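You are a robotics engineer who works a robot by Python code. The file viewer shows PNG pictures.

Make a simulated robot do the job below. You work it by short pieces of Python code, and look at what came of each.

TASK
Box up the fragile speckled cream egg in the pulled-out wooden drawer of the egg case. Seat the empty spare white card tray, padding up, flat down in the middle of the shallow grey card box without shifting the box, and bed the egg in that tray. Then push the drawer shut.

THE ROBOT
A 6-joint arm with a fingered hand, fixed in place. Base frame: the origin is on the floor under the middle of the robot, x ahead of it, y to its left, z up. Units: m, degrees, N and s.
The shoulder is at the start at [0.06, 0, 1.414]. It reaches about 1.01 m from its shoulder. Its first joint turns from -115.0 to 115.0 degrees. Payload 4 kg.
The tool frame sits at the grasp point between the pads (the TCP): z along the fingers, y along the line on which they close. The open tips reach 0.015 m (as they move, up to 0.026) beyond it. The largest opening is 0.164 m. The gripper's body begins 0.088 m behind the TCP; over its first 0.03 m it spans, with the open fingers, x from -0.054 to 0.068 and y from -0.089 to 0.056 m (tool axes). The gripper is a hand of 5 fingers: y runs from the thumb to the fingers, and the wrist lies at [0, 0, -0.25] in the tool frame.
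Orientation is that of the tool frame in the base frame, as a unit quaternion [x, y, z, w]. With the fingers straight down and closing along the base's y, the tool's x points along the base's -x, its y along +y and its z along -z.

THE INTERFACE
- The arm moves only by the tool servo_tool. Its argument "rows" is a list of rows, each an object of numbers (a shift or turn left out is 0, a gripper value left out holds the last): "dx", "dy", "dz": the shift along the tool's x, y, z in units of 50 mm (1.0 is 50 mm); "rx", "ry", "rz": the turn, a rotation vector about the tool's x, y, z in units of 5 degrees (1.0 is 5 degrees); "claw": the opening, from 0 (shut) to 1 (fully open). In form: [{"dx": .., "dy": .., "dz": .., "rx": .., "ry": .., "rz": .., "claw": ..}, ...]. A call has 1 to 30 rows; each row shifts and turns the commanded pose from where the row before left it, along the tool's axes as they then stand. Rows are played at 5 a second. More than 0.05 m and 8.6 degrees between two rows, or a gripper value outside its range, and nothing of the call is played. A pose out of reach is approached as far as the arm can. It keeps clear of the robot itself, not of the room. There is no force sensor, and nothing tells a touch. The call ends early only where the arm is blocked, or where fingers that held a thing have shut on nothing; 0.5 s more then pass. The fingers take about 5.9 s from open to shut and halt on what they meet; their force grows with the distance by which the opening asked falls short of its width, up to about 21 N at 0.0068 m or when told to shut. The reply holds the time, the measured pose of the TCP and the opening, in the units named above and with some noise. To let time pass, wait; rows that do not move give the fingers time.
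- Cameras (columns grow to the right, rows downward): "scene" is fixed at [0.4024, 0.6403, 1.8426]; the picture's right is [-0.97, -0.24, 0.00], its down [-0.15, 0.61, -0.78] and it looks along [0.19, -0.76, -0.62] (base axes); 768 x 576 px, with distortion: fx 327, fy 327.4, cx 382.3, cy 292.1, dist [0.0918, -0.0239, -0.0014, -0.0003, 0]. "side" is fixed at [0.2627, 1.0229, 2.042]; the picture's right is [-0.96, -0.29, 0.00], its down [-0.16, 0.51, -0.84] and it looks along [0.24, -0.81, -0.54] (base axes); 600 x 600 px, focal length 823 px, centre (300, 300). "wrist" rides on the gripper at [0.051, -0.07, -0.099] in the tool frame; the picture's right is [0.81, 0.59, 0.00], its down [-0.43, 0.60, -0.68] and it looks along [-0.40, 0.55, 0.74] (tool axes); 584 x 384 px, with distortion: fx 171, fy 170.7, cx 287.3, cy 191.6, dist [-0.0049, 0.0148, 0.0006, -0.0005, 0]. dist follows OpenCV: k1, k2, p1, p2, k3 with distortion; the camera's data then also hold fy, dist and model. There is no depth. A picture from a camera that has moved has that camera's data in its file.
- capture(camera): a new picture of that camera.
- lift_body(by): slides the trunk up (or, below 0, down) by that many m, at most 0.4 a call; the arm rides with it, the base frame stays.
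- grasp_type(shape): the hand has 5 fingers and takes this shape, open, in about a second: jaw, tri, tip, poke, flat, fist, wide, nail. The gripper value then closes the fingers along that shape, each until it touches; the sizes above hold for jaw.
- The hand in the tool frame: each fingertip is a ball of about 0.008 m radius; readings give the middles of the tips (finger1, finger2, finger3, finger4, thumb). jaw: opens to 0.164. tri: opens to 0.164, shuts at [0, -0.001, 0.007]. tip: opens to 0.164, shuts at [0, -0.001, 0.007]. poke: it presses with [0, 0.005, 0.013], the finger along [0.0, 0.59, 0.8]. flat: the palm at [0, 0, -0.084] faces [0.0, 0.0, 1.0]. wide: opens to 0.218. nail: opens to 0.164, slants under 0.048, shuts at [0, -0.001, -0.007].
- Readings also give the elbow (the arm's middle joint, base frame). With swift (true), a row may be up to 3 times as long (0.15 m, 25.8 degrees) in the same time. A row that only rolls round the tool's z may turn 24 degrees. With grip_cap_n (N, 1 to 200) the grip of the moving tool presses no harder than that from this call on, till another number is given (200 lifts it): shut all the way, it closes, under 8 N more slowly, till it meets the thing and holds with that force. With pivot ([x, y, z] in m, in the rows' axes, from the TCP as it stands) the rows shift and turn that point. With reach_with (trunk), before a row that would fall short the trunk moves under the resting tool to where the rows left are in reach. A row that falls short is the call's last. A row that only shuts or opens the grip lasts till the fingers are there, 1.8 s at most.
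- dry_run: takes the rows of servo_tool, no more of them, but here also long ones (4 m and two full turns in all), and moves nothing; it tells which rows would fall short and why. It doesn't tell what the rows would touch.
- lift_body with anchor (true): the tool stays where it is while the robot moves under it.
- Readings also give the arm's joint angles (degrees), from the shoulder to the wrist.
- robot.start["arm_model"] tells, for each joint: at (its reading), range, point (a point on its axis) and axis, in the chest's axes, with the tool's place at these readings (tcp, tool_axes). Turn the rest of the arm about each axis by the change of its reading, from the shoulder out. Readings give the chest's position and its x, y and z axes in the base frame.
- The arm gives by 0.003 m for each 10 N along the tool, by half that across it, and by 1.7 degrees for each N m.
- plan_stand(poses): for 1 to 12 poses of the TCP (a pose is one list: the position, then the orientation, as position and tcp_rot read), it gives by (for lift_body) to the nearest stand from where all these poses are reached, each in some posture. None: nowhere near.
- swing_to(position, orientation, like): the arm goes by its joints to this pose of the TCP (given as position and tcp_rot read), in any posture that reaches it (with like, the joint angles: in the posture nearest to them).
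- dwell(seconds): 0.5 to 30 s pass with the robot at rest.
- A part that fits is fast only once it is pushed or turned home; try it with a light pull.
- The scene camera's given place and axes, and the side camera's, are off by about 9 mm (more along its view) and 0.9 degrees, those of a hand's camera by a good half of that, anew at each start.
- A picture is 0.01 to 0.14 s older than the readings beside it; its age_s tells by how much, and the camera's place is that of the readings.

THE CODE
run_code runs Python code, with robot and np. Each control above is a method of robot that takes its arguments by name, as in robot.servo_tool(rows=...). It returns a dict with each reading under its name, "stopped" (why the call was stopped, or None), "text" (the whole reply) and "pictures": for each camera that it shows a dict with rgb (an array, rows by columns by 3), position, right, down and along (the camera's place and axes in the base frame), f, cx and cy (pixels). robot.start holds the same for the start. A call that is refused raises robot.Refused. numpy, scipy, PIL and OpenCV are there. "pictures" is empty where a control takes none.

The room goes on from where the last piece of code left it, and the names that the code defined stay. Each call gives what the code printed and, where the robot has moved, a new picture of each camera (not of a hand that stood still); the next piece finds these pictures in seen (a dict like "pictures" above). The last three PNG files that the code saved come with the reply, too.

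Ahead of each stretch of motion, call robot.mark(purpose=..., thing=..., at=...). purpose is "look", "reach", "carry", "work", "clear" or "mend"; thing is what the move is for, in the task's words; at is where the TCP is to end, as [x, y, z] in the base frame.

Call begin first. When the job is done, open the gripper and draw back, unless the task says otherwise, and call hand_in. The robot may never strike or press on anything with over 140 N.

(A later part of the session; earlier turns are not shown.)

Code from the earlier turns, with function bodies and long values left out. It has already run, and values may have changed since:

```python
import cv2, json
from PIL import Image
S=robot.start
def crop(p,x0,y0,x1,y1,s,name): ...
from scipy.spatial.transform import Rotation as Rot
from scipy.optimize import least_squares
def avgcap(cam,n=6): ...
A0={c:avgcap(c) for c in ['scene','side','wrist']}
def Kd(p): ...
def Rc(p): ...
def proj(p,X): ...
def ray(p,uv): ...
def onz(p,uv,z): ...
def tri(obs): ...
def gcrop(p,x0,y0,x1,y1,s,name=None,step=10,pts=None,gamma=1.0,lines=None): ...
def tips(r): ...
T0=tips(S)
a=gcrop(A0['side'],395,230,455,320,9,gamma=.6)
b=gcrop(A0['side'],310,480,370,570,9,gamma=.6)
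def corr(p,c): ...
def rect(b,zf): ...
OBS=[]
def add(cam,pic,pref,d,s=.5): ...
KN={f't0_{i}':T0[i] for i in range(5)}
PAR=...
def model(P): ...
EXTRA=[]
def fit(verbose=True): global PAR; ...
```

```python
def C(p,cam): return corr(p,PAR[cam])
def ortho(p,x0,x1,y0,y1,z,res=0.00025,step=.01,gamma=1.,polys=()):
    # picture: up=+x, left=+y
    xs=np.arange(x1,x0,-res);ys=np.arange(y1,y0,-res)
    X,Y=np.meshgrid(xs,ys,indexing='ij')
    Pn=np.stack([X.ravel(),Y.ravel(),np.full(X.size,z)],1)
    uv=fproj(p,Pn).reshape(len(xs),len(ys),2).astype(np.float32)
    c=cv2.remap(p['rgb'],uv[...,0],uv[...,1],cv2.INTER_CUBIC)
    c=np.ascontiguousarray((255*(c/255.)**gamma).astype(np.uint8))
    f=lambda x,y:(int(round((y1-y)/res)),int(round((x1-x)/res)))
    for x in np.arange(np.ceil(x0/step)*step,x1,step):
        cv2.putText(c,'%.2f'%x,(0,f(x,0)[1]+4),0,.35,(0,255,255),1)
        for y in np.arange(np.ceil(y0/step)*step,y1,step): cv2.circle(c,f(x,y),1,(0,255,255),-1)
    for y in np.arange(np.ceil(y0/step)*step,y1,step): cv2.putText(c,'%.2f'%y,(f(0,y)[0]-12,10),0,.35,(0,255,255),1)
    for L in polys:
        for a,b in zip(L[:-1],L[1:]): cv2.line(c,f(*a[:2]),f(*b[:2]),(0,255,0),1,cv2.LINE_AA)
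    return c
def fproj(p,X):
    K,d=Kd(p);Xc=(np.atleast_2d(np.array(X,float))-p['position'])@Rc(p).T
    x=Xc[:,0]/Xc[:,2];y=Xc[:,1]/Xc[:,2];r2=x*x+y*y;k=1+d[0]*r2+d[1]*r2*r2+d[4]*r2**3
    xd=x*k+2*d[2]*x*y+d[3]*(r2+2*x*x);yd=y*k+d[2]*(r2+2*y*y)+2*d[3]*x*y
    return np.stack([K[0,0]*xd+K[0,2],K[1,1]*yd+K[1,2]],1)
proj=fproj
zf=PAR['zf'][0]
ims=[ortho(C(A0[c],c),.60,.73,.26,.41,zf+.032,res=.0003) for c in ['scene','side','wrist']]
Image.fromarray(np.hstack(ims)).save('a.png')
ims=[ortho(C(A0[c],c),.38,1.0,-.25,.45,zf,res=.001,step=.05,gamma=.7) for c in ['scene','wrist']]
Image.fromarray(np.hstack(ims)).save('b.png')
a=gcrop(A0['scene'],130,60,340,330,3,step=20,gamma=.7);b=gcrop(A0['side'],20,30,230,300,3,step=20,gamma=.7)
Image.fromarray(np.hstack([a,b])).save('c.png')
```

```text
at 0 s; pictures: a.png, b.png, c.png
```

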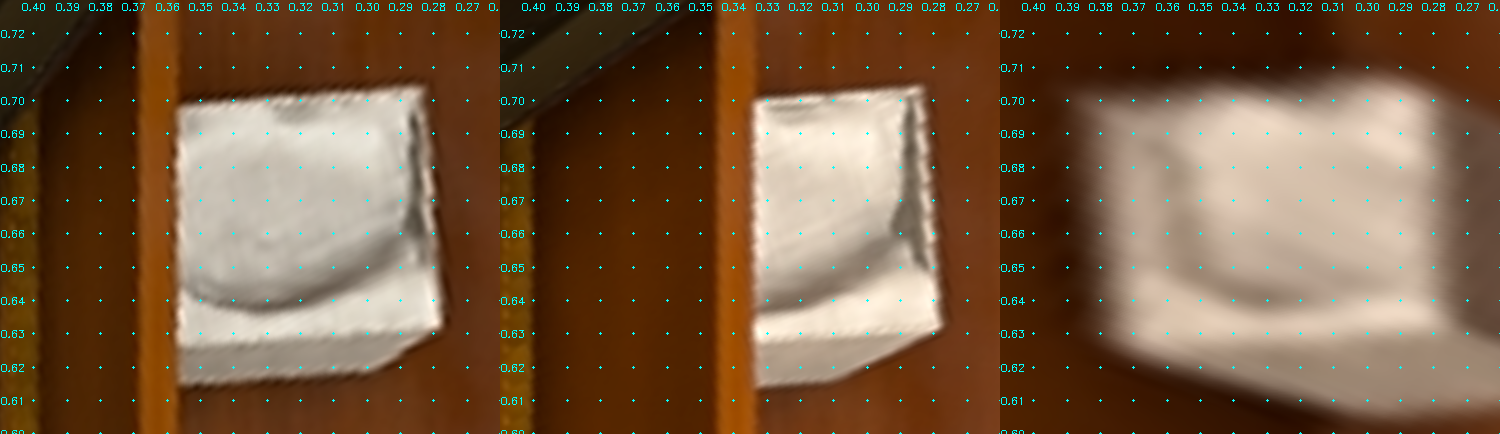

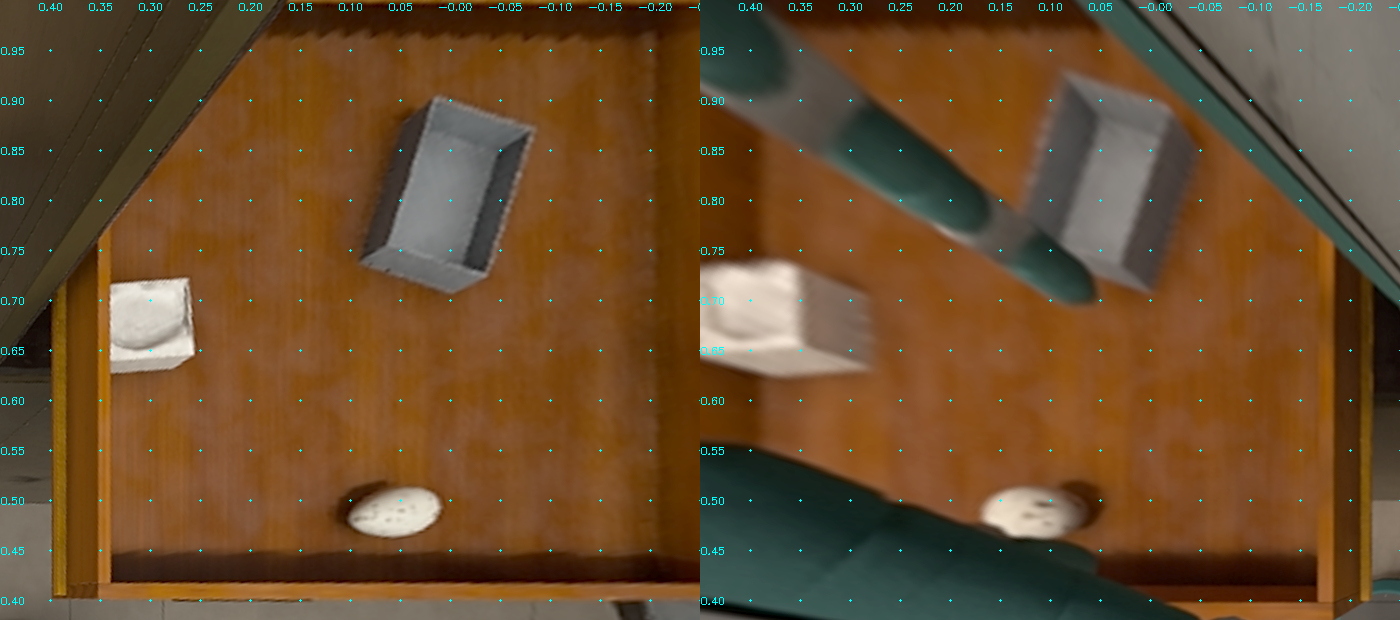

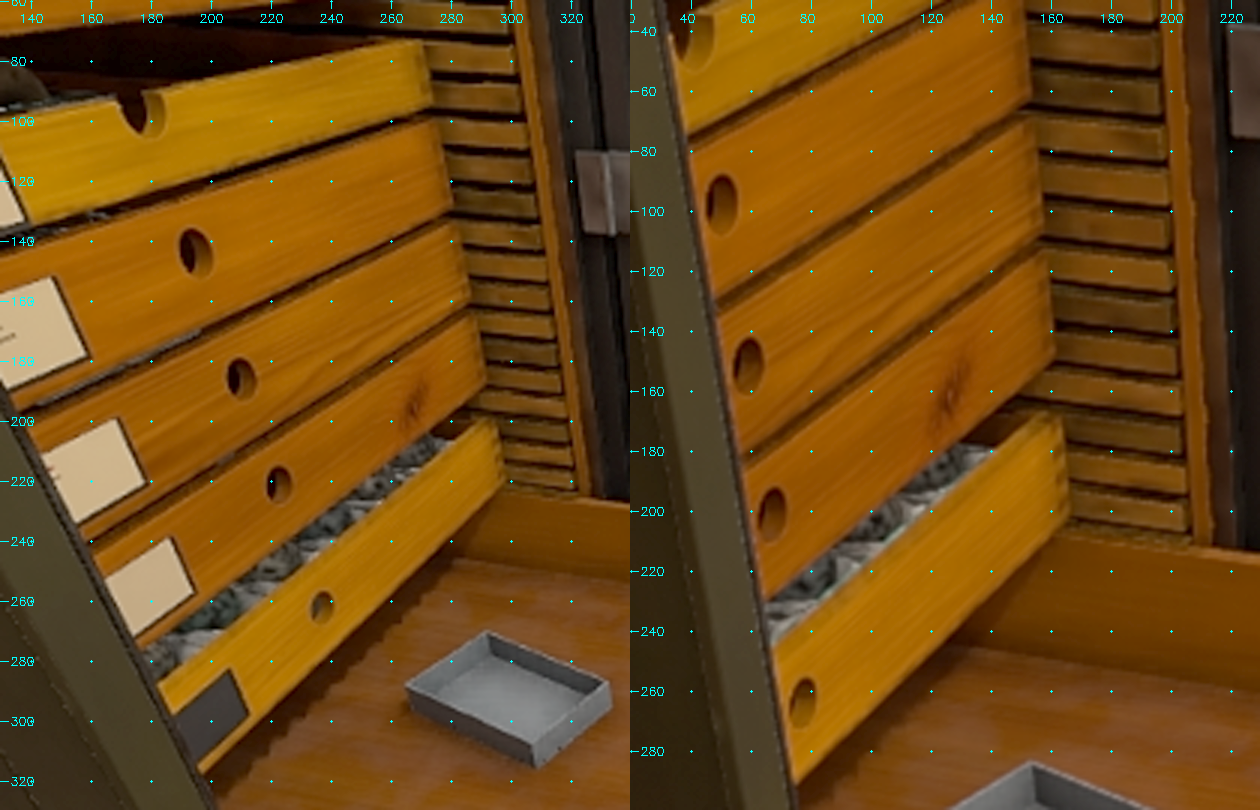

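```python
sc,sd_,wr=[C(A0[c],c) for c in ['scene','side','wrist']]
for a,b in [((236.7,262),(77.3,263.7)),((222.5,221),(67,201)),((210,185.5),(59,152)),((194.5,144),(50,98)),((294,199.5),(162.5,168.5)),((298,221),(166,202))]:
    print(tri([(sc,a),(sd_,b)]))
print('slat front', tri([(sc,(321,222.5)),(sd_,(205.5,208))]))
def vline(uvs1,uvs2):
    A=[];b=[]
    for p,uvs in [(sc,uvs1),(sd_,uvs2)]:
        for uv in uvs:
            r=ray(p,uv)[:2];r/=np.linalg.norm(r);n=np.array([-r[1],r[0]]);A.append(n);b.append(n@p['position'][:2]);print(np.degrees(np.arctan2(r[1],r[0])))
    return np.linalg.lstsq(np.array(A),np.array(b),rcond=None)[0]
print(vline([(130,190),(200,326)],[(29,30),(75,298)]))
gcrop(A0['scene'],0,0,400,576,2,'a.png',step=40,gamma=.5)
gcrop(A0['side'],0,0,300,600,2,'b.png',step=40,gamma=.5)
gcrop(A0['wrist'],0,0,584,384,2,'c.png',step=40,gamma=.5)
```

```text
(array([0.8955, 0.0919, 1.4208]), [array([0. , 0.1]), array([-0. , -0.1])])
(array([0.8967, 0.0904, 1.5233]), [array([0. , 0.1]), array([-0. , -0.1])])
(array([0.8961, 0.0911, 1.5987]), [array([-0. ,  0.3]), array([ 0.1, -0.4])])
(array([0.8962, 0.092 , 1.6747]), [array([ 0. , -0.1]), array([-0.1,  0.1])])
(array([ 0.8956, -0.2121,  1.4487]), [array([-0.,  0.]), array([ 0., -0.])])
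(array([ 0.8851, -0.1937,  1.3914]), [array([-0.1, -0.5]), array([0.2, 0.8])])
slat front (array([ 0.8096, -0.1943,  1.3933]), [array([0.1, 0.4]), array([-0.2, -0.7])])
-38.168013133270016
-38.259024281639924
-55.14287238899705
-55.19715644884385
[0.6882 0.4108]
at 0 s; pictures: a.png, b.png, c.png
```

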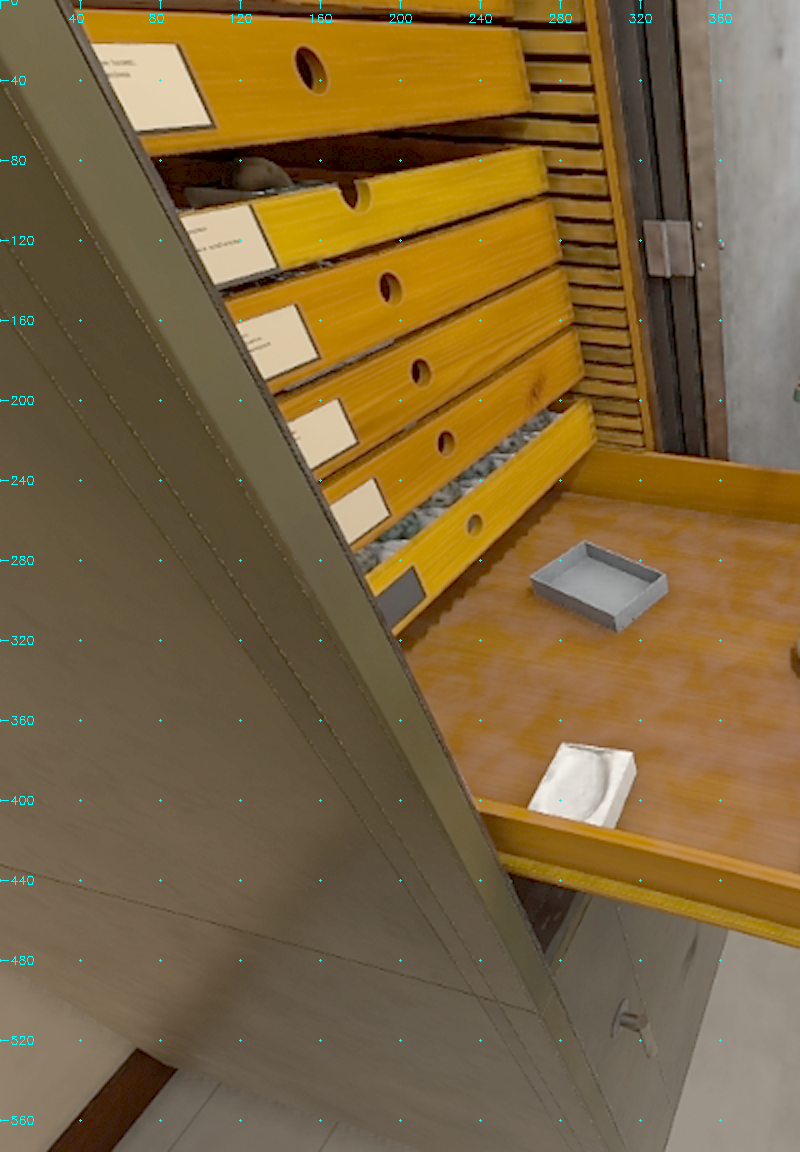

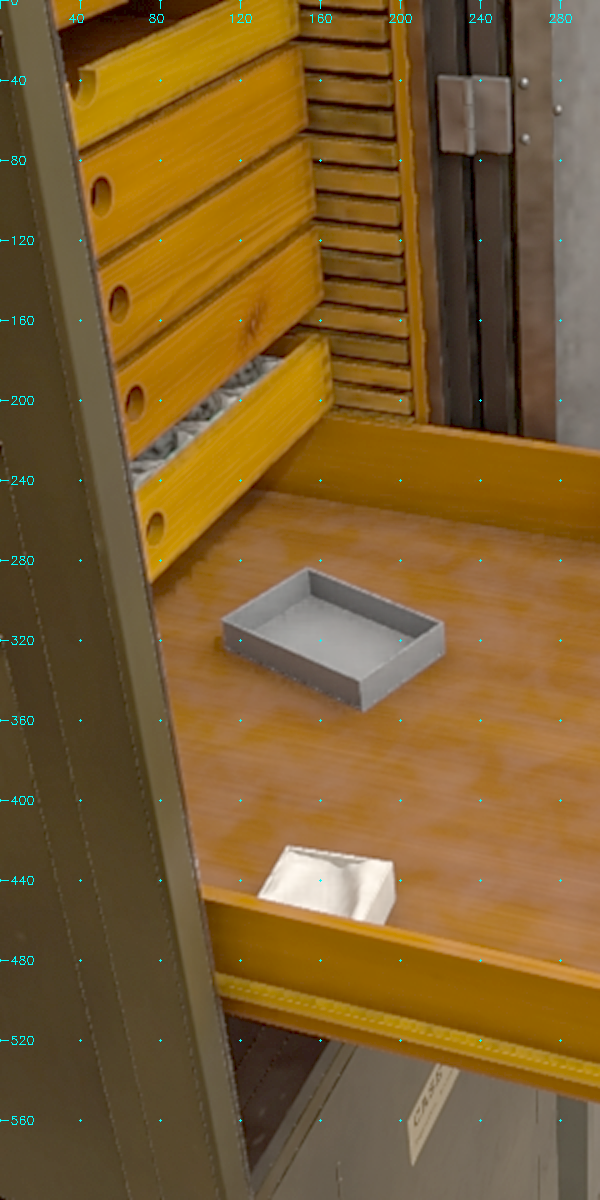

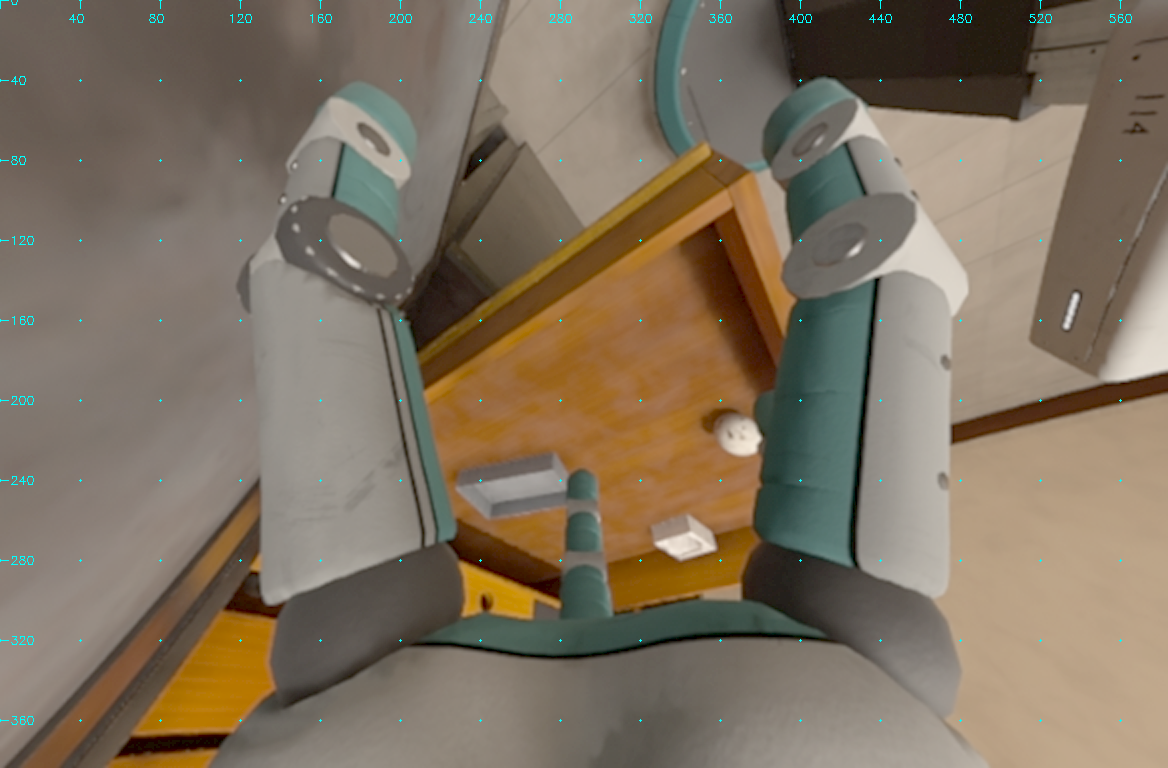

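```python
from scipy.spatial.transform import Slerp
def state(n=5):
    rs=[robot.capture(camera='wrist') for i in range(n)]
    return rs
r=robot.capture(camera='wrist');print(r.keys());print(r['text'])
def ori(az,tilt):
    # tool y toward azimuth az (deg), fingers leaning toward it by tilt
    a,t=np.radians([az,tilt]);u=np.array([np.cos(a),np.sin(a),0]);Z=np.array([0,0,1.])
    y=u*np.cos(t)+Z*np.sin(t);z=u*np.sin(t)-Z*np.cos(t)
    return Rot.from_matrix(np.array([np.cross(y,z),y,z]).T)
def mkrows(p0,R0,poses):
    rows=[];p,R=np.array(p0),R0
    for q,Q,c in poses:
        d=R.inv().apply(q-p)/.05;w=np.degrees((R.inv()*Q).as_rotvec())/5
        row=dict(zip(['dx','dy','dz','rx','ry','rz'],map(float,[*d,*w])))
        if c is not None: row['claw']=float(c)
        rows.append(row);p,R=q,Q
    return rows
def ease(n,a=.3):
    t=(np.arange(n)+.5)/n;v=np.minimum(1,np.minimum(t,1-t)/a);return np.cumsum(v)/v.sum()
def bez(ctrl,m=400):
    from math import comb
    ctrl=np.array(ctrl,float);k=len(ctrl)-1;t=np.linspace(0,1,m)[:,None]
    return sum(comb(k,i)*t**i*(1-t)**(k-i)*ctrl[i] for i in range(k+1))
def path(ctrl,R0,R1,n,c0=None,c1=None,rspan=(0,1),cspan=(0,1),Rf=None,a=.3):
    B=bez(ctrl);L=np.r_[0,np.cumsum(np.linalg.norm(np.diff(B,axis=0),axis=1))];L/=max(L[-1],1e-9)
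    sl=Slerp([0,1],Rot.concatenate([R0,R1]));out=[]
    for s in ease(n,a):
        q=np.array([np.interp(s,L,B[:,j]) for j in range(3)])
        f=float(np.clip((s-rspan[0])/(rspan[1]-rspan[0]),0,1));g=np.clip((s-cspan[0])/(cspan[1]-cspan[0]),0,1)
        out.append((q,Rf(f) if Rf else sl(f),None if c1 is None else c0+(c1-c0)*g))
    return out
ANG=np.radians([-18,54,126,198,270])
def tipsr(r): return np.stack([r*np.cos(ANG),r*np.sin(ANG),np.full(5,.007)],1)
def traygrasp(depth=.004,tilt=20,thumbgap=.001):
    cx,cy,yaw,w,l,h=PAR['tray'];zf=PAR['zf'][0]
    R=ori(90+np.degrees(yaw),tilt);u=np.array([-np.sin(yaw),np.cos(yaw),0])
    r=(w/2+.008)/np.cos(np.radians(18));T=R.apply(tipsr(r))
    p=np.array([cx,cy,0])+u*(-l/2-.008-thumbgap-T[4]@u);p[2]=zf+h-depth-T[0][2]
    return p,R,r
pg,Rg,rg=traygrasp();print(pg,rg);print(Rg.apply(tipsr(rg))+pg);print(Rg.apply(tipsr(.058))+pg)
pc=np.array(S['position']);Rcur=Rot.from_quat(S['tcp_rot'])
pre=pg-Rg.apply([0,0,.075])
poses=path([pc,pre-Rg.apply([0,0,.09]),pre],Rcur,Rg,20,1,.62)
rows=mkrows(pc,Rcur,poses)
print(max(np.linalg.norm([r['dx'],r['dy'],r['dz']]) for r in rows))
print(robot.dry_run(rows=rows)['text'])
print(robot.plan_stand(poses=[[*pg,*Rg.as_quat()],[*pre,*Rg.as_quat()],[.778,.027,1.33,*ori(-18,16).as_quat()],[.76,.03,1.39,*ori(-18,20).as_quat()],[.484,.081,1.31,*ori(90,0).as_quat()]])['text'])
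```

```text
dict_keys(['stopped', 'text', 'taken', 'pictures'])
taken
[0.6658 0.3133 1.3255] 0.047160336408594676
[[0.6219 0.2987 1.3139]
 [0.6353 0.3493 1.3319]
 [0.6906 0.3535 1.3319]
 [0.7114 0.3054 1.3139]
 [0.669  0.2715 1.3028]]
[[0.6119 0.2947 1.3128]
 [0.6284 0.3571 1.3349]
 [0.6963 0.3622 1.3349]
 [0.7219 0.303  1.3128]
 [0.6697 0.2613 1.299 ]]
0.8078812506044108
every row is in reach
fingertips at the last pose, as now bent (base frame): [[0.584, 0.257, 1.38], [0.608, 0.354, 1.415], [0.714, 0.362, 1.415], [0.753, 0.27, 1.381], [0.673, 0.205, 1.359]]
by: 0.0
at 0 s; pictures: scene, wrist, side
```

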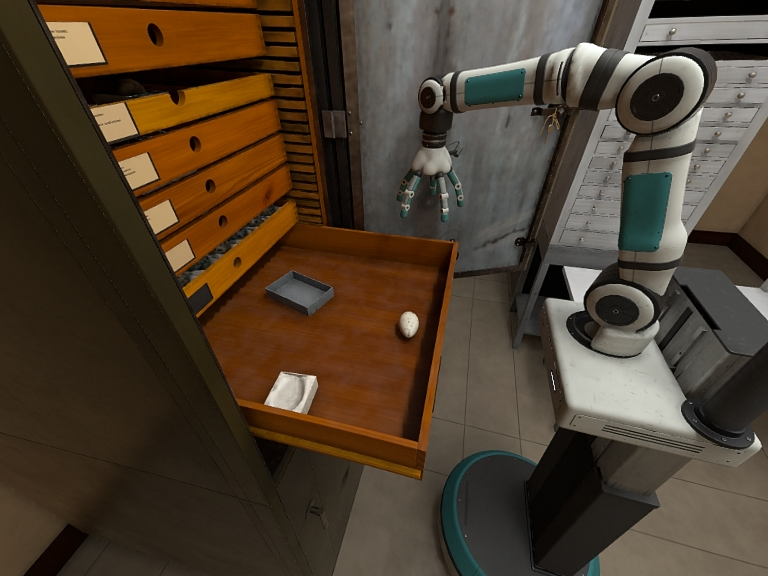

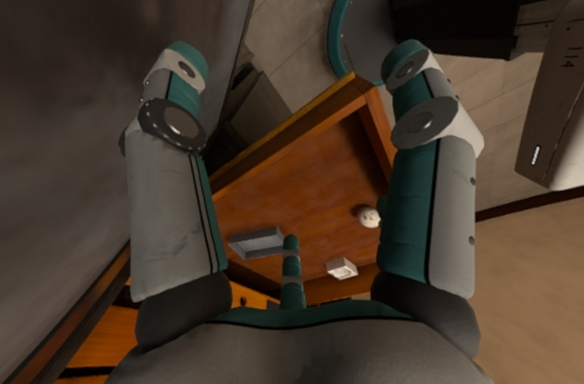

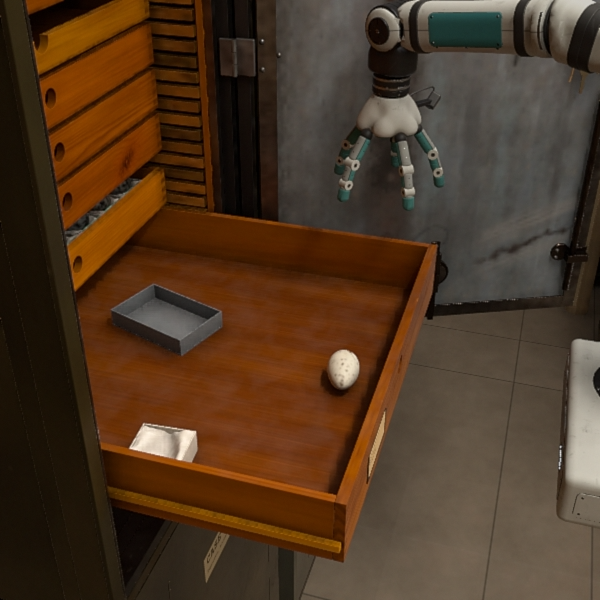

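```python
robot.mark(purpose='reach',thing='spare white card tray',at=[float(v) for v in pg])
r1=robot.servo_tool(rows=rows);print(r1['text'])
pc,Rcur=poses[-1][0],poses[-1][1];print(pc,Rcur.as_quat())
A1={c:avgcap(c) for c in ['scene','side','wrist']}
T1=tips(r1)
a=gcrop(A1['scene'],200,290,330,420,6,pts=proj(C(A1['scene'],'scene'),T1),gamma=.7)
b=gcrop(A1['side'],80,320,210,450,6,pts=proj(C(A1['side'],'side'),T1),gamma=.7)
Image.fromarray(np.hstack([a,b])).save('a.png')
def boxlines(p,b,zf):
    o=rect(b,zf);L=[]
    for s in [['A','B','C','D','A'],['Ab','Bb','Cb','Db','Ab']]+[[k,k+'b'] for k in 'ABCD']:
        L.append(proj(p,[o[k] for k in s]))
    return L
w=C(A1['wrist'],'wrist')
gcrop(A1['wrist'],200,100,400,280,6,'b.png',pts=np.vstack([proj(w,T1),proj(w,list(rect(PAR['tray'],zf).values()))]))
```

```text
time: 5.3
position: [0.6659, 0.2868, 1.3979]
tcp_rot: [-0.036, 0.985, 0.171, -0.006]
opening: 0.101
shape: jaw
fingertips: [[0.0555, -0.0184, 0.0062], [0.0335, 0.0471, 0.006], [-0.0339, 0.047, 0.0058], [-0.0564, -0.018, 0.0059], [-0.0002, -0.0594, 0.0067]]
joint angles: [-18.2, 35.8, 0.0, 65.8, 20.0, 74.3, -80.8]
elbow: [0.2855, 0.076, 1.6762]
joints allow a turn about the tool's z of: [250.0, -90.0]
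trunk travel left (down, up): [-0.942, 0.048]
chest position: [0.0025, 0.0022, 1.414]
chest axes: [[1.0, 0.0, -0.0017], [0.0, 1.0, -0.0015], [0.0017, 0.0015, 1.0]]
[0.6677 0.2877 1.3959] [-0.0368  0.9841  0.1735 -0.0065]
at 5 s; pictures: scene, wrist, side, a.png, b.png
```

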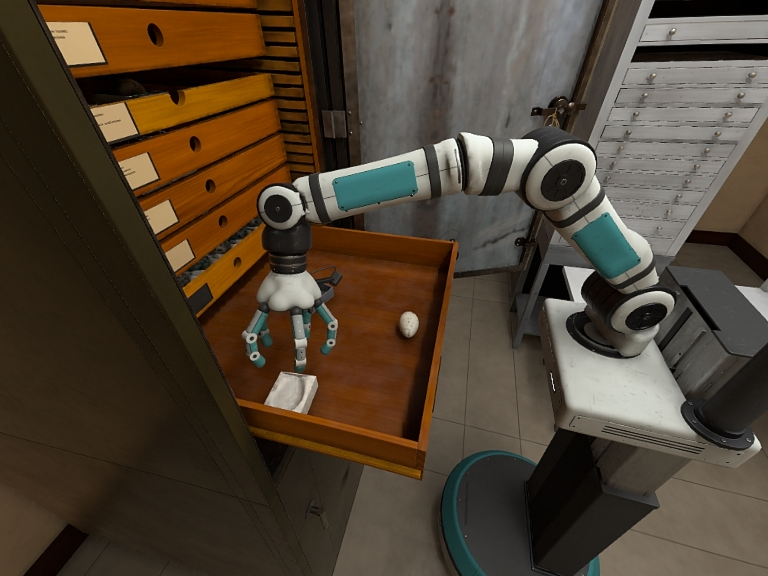

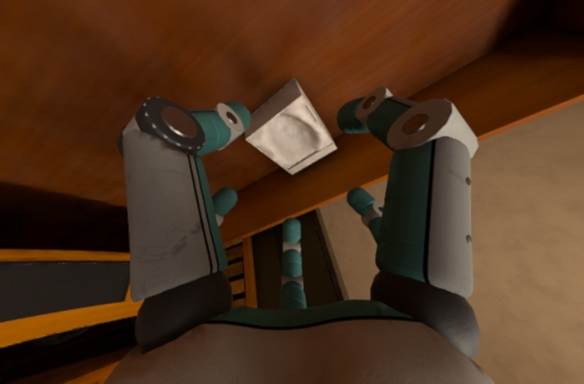

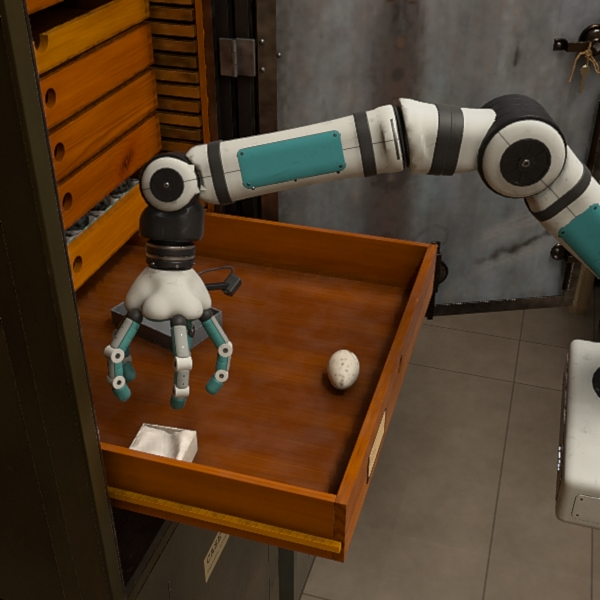

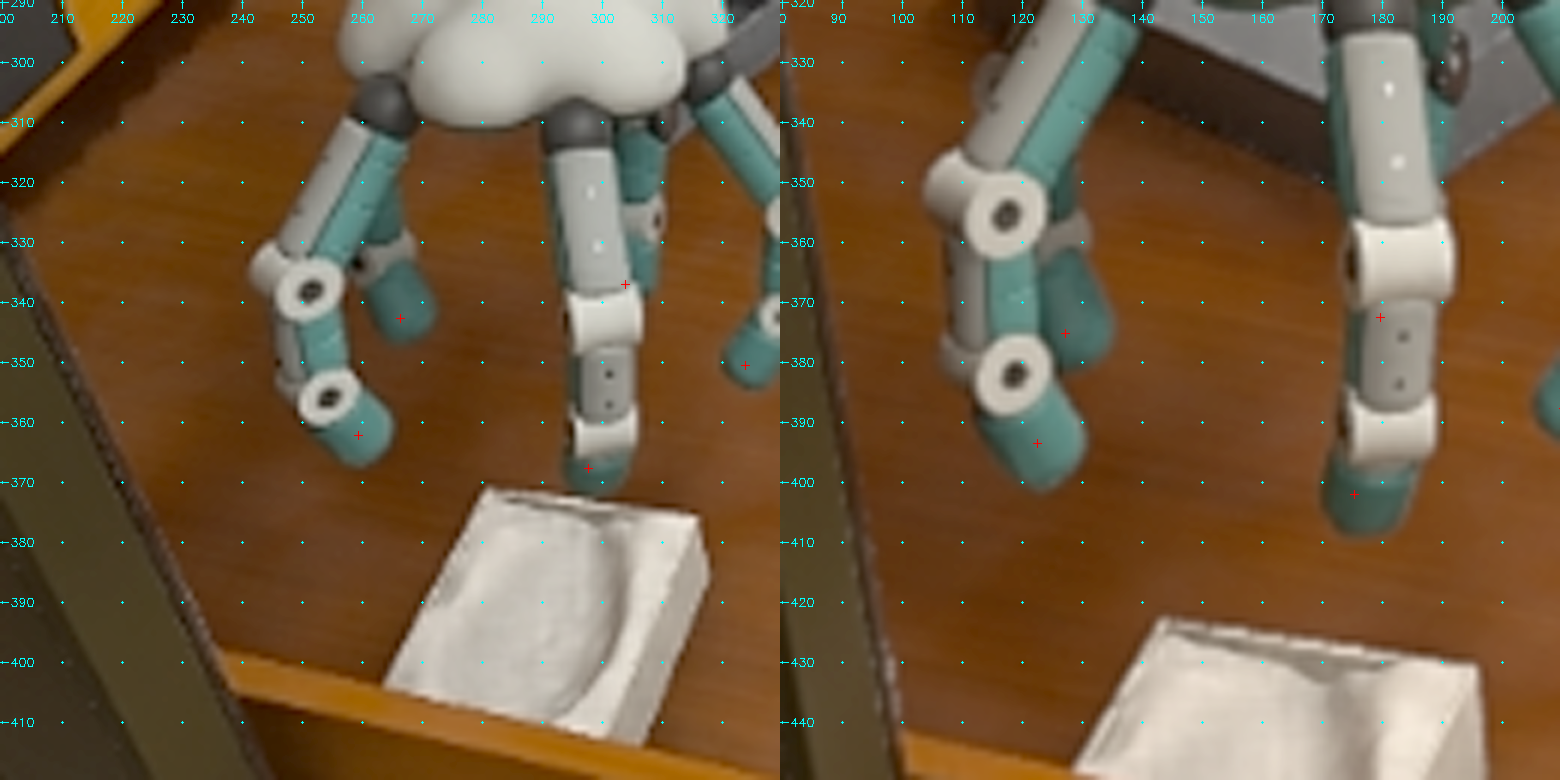

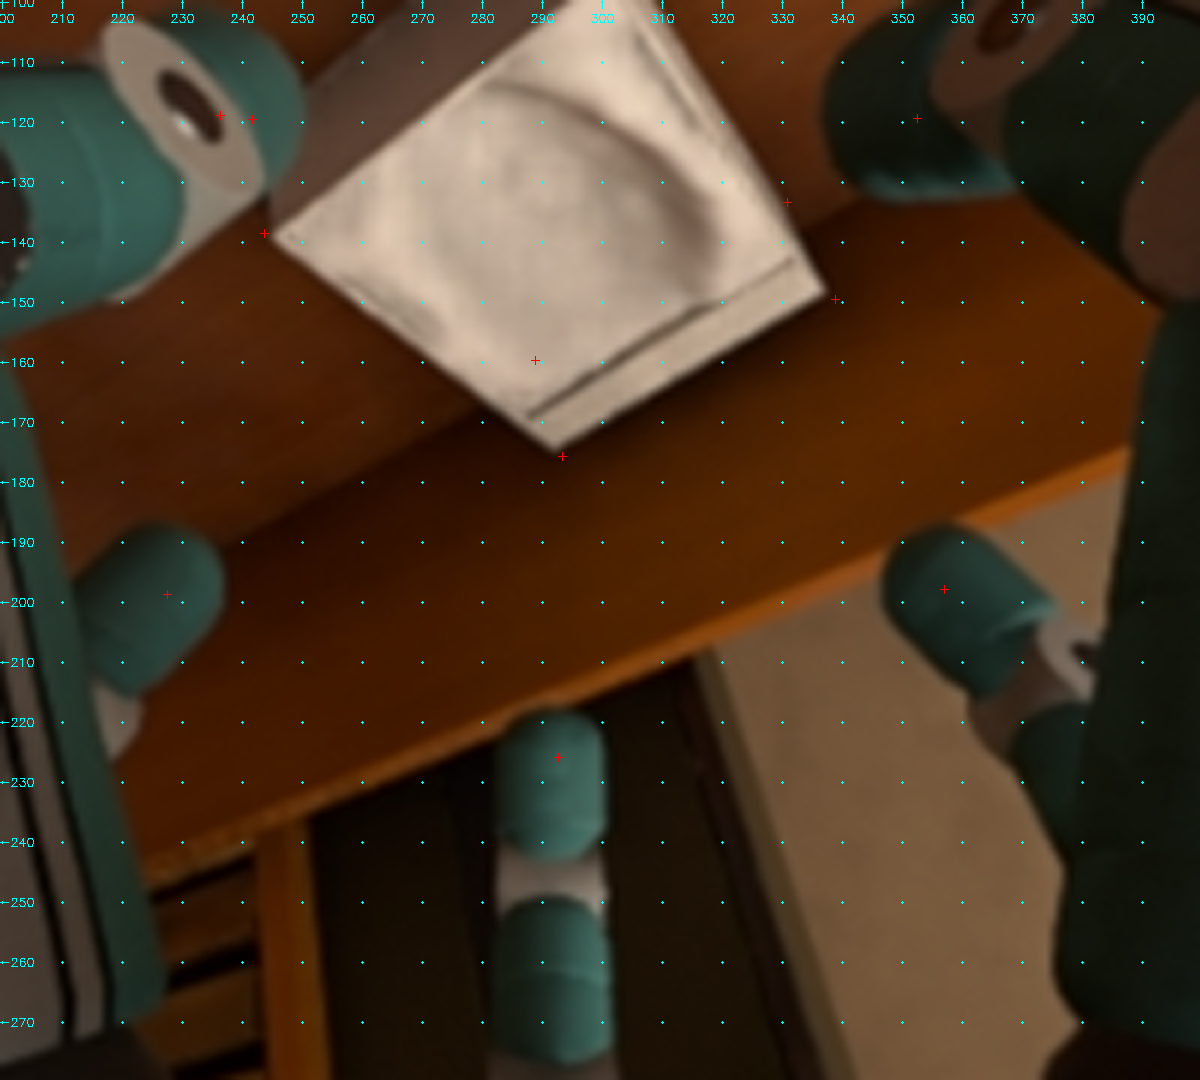

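```python
gcrop(A1['wrist'],230,70,350,185,9,'a.png',gamma=.8)
def onfinger(p,uv,r,i,off):
    R=Rot.from_quat(r['tcp_rot']);o=R.inv().apply(p['position']-r['position']);d=R.inv().apply(ray(p,uv))
    e=np.array([np.cos(ANG[i]),np.sin(ANG[i]),0]);n=np.array([-e[1],e[0],0]);n*=np.sign(n@o)
    X=o+d*(off-n@o)/(n@d);return np.round([X@e,X[2]],4)
w0=C(A0['wrist'],'wrist');w1=C(A1['wrist'],'wrist')
for off in [.009,.010]:
    print('open side f1',[onfinger(sd_,uv,S,0,off) for uv in [(432.5,154.5),(437.7,172.3)]],onfinger(sd_,(416.5,129.5),S,0,0))
    print('open wrist thumb',[onfinger(w0,uv,S,4,off) for uv in [(181,122),(187,69)]],'f1',[onfinger(w0,uv,S,0,off) for uv in [(419,122),(405,69.5)]])
    print('.62 wrist thumb',[onfinger(w1,uv,r1,4,off) for uv in [(179,121),(231.3,117.5)]],'f1',[onfinger(w1,uv,r1,0,off) for uv in [(414,123),(367.5,102.5)]])
    print('.62 side f1',[onfinger(sd_,uv,r1,0,off) for uv in [(224.5,350.5),(221,376)]],'f3',[onfinger(sd_,uv,r1,2,off) for uv in [(117.3,355.3),(118.8,382)]])
```

```text
open side f1 [array([ 0.0739, -0.0455]), array([ 0.0852, -0.0142])] [ 0.046  -0.0847]
open wrist thumb [array([ 0.0737, -0.0436]), array([ 0.0857, -0.0135])] f1 [array([ 0.0745, -0.0458]), array([ 0.0855, -0.016 ])]
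.62 wrist thumb [array([ 0.0752, -0.046 ]), array([ 0.064 , -0.0172])] f1 [array([ 0.0726, -0.0431]), array([ 0.0689, -0.0098])]
.62 side f1 [array([ 0.0734, -0.0464]), array([ 0.071, -0.013])] f3 [array([ 0.0717, -0.047 ]), array([ 0.0686, -0.0134])]
open side f1 [array([ 0.0737, -0.0459]), array([ 0.085 , -0.0147])] [ 0.046  -0.0847]
open wrist thumb [array([ 0.0737, -0.045 ]), array([ 0.0853, -0.0157])] f1 [array([ 0.0743, -0.047 ]), array([ 0.0851, -0.0179])]
.62 wrist thumb [array([ 0.0751, -0.0474]), array([ 0.0642, -0.0194])] f1 [array([ 0.0725, -0.0443]), array([ 0.0689, -0.0118])]
.62 side f1 [array([ 0.0734, -0.0467]), array([ 0.071 , -0.0134])] f3 [array([ 0.0723, -0.0473]), array([ 0.0692, -0.0138])]
at 5 s; pictures: a.png
```

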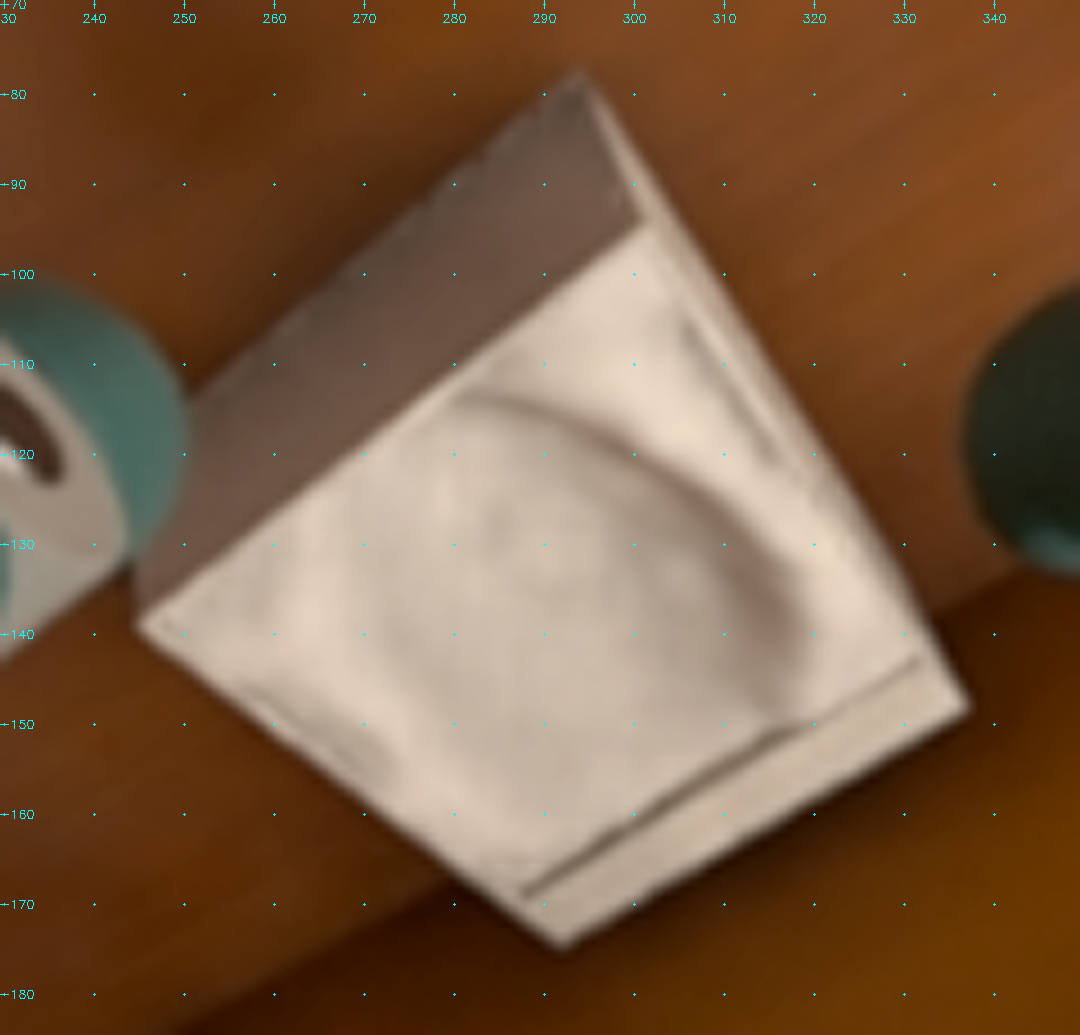

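```python
# pose of the tool from the averaged wrist-camera data
def toolpose(pic,ref=None):
    Rw=Rot.from_matrix(Rc(pic).T);R=Rw*CAMR.inv();return pic['position']-R.apply(CAMP),R
Rs=[];Ps=[]
for r,p in [(S,S['pictures']['wrist'])]:
    R=Rot.from_quat(r['tcp_rot']);CAMR=R.inv()*Rot.from_matrix(Rc(p).T);CAMP=R.inv().apply(p['position']-r['position'])
print(CAMP,CAMR.as_matrix().T)
for A in [A0,A1]:
    p,R=toolpose(A['wrist']);print(p,R.as_quat())
print(np.array([robot.capture(camera='wrist')['pictures']['wrist']['position'] for i in range(6)]))
p1,R1=toolpose(A1['wrist']);p0,R0=toolpose(A0['wrist'])
t=tipsr(.0587);t[:,2]=.0063
for i in range(5): KN[f't1_{i}']=p1+R1.apply(t[i]);KN[f't0_{i}']=p0+R0.apply(tipsr(.09)[i])
OBS[:]=[(c,p,k,uv,(1.0 if (c=='wrist' and k.startswith('tray')) else s)) for c,p,k,uv,s in OBS]
add('wrist',A1['wrist'],'tray',dict(A=(244.6,139),B=(301.3,94),C=(337.5,148.1),D=(292,175),Bb=(294,76.5)),.4)
add('wrist',A1['wrist'],'t1_',{'0':(352.5,117.5),'1':(356.7,197),'2':(291.8,226),'3':(226.7,197),'4':(234,117.5)},.8)
add('scene',A1['scene'],'t1_',{'0':(324.8,350.2),'1':(299,367.5),'2':(259.8,362.3),'3':(267.5,342.3)},.7)
add('side',A1['side'],'t1_',{'1':(176.6,402.5),'2':(123.6,394.5),'3':(128.3,374.7)},1.)
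fit()
for tl in [17]:
    pg,Rg,rg=traygrasp(tilt=tl);print(pg,rg);print(Rg.apply(tipsr(rg))+pg)
```

```text
[ 0.0521 -0.0694 -0.0982] [[ 0.8091  0.5876  0.0014]
 [-0.4312  0.5953 -0.678 ]
 [-0.3992  0.548   0.7351]]
[ 0.4988 -0.2321  1.4749] [ 0.     1.     0.    -0.001]
[0.6675 0.2859 1.3977] [-0.0355  0.9844  0.1721 -0.0071]
[[0.6228 0.1838 1.4666]
 [0.6228 0.1838 1.4666]
 [0.6228 0.1838 1.4666]
 [0.6228 0.1838 1.4666]
 [0.6228 0.1838 1.4666]
 [0.6228 0.1838 1.4666]]
scene [-0.0015 -0.0086 -0.0026  0.0007 -0.0082 -0.0003] +- [0.0022 0.0024 0.0017 0.0031 0.0028 0.0022]
side [-0.0043  0.001   0.006   0.0007 -0.0001 -0.0018] +- [0.0031 0.0029 0.0028 0.0024 0.0025 0.002 ]
wrist [-0.0045  0.0016  0.002  -0.002  -0.003   0.0029] +- [0.0005 0.0005 0.0006 0.0022 0.0025 0.0027]
zf [1.2866] +- [0.0008]
box [ 0.7948  0.0225 -0.3154  0.1495  0.1002  0.0286] +- [0.0008 0.0008 0.0041 0.0008 0.0007 0.0006]
tray [0.6665 0.3289 0.0779 0.0727 0.0939 0.0319] +- [0.0004 0.0007 0.0043 0.0005 0.0009 0.0006]
egg [0.4855 0.0819 1.3083] +- [0.0008 0.0015 0.0012]
dr [ 0.4028  0.0896 -0.0036  0.6163  1.3718  0.0136  0.0114  1.2793] +- [0.0007 0.0006 0.0018 0.0012 0.0008 0.0005 0.0006 0.0016]
cost 23.278532209807057 168
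[0.6676 0.3156 1.3254] 0.04665670584975848
[[0.6242 0.3004 1.3145]
 [0.6373 0.3515 1.3298]
 [0.6919 0.3557 1.3298]
 [0.7127 0.3073 1.3145]
 [0.6709 0.2731 1.3051]]
at 5 s; pictures: none, as the robot has not moved
```

```python
CAMP=np.array([.051,-.070,-.099])
def est(r,A,Rcmd):
    p,R=toolpose(A['wrist']);Rm=Rot.concatenate([R,Rot.from_quat(r['tcp_rot']),Rcmd]).mean()
    return (p+np.array(r['position']))/2,Rm
pc,Rcur=est(r1,A1,Rcur);print(pc,Rcur.as_quat())
pg,Rg,rg=traygrasp(depth=.0048,tilt=17,thumbgap=.0005)
poses=path([pc,pg+[0,-.003,.03],pg],Rcur,Rg,8,.62,.55)
r2=robot.servo_tool(rows=mkrows(pc,Rcur,poses));print(r2['text'])
A2={c:avgcap(c) for c in ['scene','side','wrist']}
pc,Rcur=est(r2,A2,Rg);print(pg,pc)
def show(A,r,b,c_scene,c_side,wbox=(190,90,400,270)):
    T=tips(r);zf=PAR['zf'][0];pts=np.vstack([T]+[list(rect(x,zf).values()) for x in b])
    x,y=c_scene;a=gcrop(A['scene'],x-55,y-55,x+55,y+55,7,pts=proj(C(A['scene'],'scene'),pts),gamma=.8)
    x,y=c_side;bb=gcrop(A['side'],x-77,y-77,x+77,y+77,5,pts=proj(C(A['side'],'side'),pts),gamma=.8)
    Image.fromarray(np.hstack([a,bb])).save('a.png')
    gcrop(A['wrist'],*wbox,6,'b.png',pts=proj(C(A['wrist'],'wrist'),pts),gamma=.8)
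show(A2,r2,[PAR['tray']],(290,370),(165,415));print(tips(r2))
```

```text
[0.6661 0.2867 1.3975] [ 0.0361 -0.9844 -0.1722  0.0065]
time: 7.2
position: [0.6674, 0.3165, 1.3243]
tcp_rot: [-0.038, 0.988, 0.151, -0.007]
opening: 0.0907
shape: jaw
fingertips: [[0.05, -0.0168, 0.0059], [0.0313, 0.043, 0.0061], [-0.032, 0.0427, 0.0056], [-0.0505, -0.0154, 0.0075], [0.0003, -0.0528, 0.0066]]
joint angles: [-21.4, 40.9, 0.0, 67.5, 18.2, 67.4, -79.4]
elbow: [0.3021, 0.0945, 1.66]
joints allow a turn about the tool's z of: [250.0, -90.0]
trunk travel left (down, up): [-0.942, 0.048]
chest position: [0.0028, 0.0025, 1.414]
chest axes: [[1.0, 0.0, -0.002], [0.0, 1.0, -0.0018], [0.002, 0.0018, 1.0]]
[0.6675 0.3161 1.3246] [0.6681 0.3174 1.3243]
[[0.6186 0.2984 1.3138]
 [0.6329 0.3568 1.3314]
 [0.696  0.3613 1.3316]
 [0.7187 0.308  1.3124]
 [0.6708 0.2682 1.3022]]
at 7 s; pictures: scene, wrist, side, a.png, b.png
```

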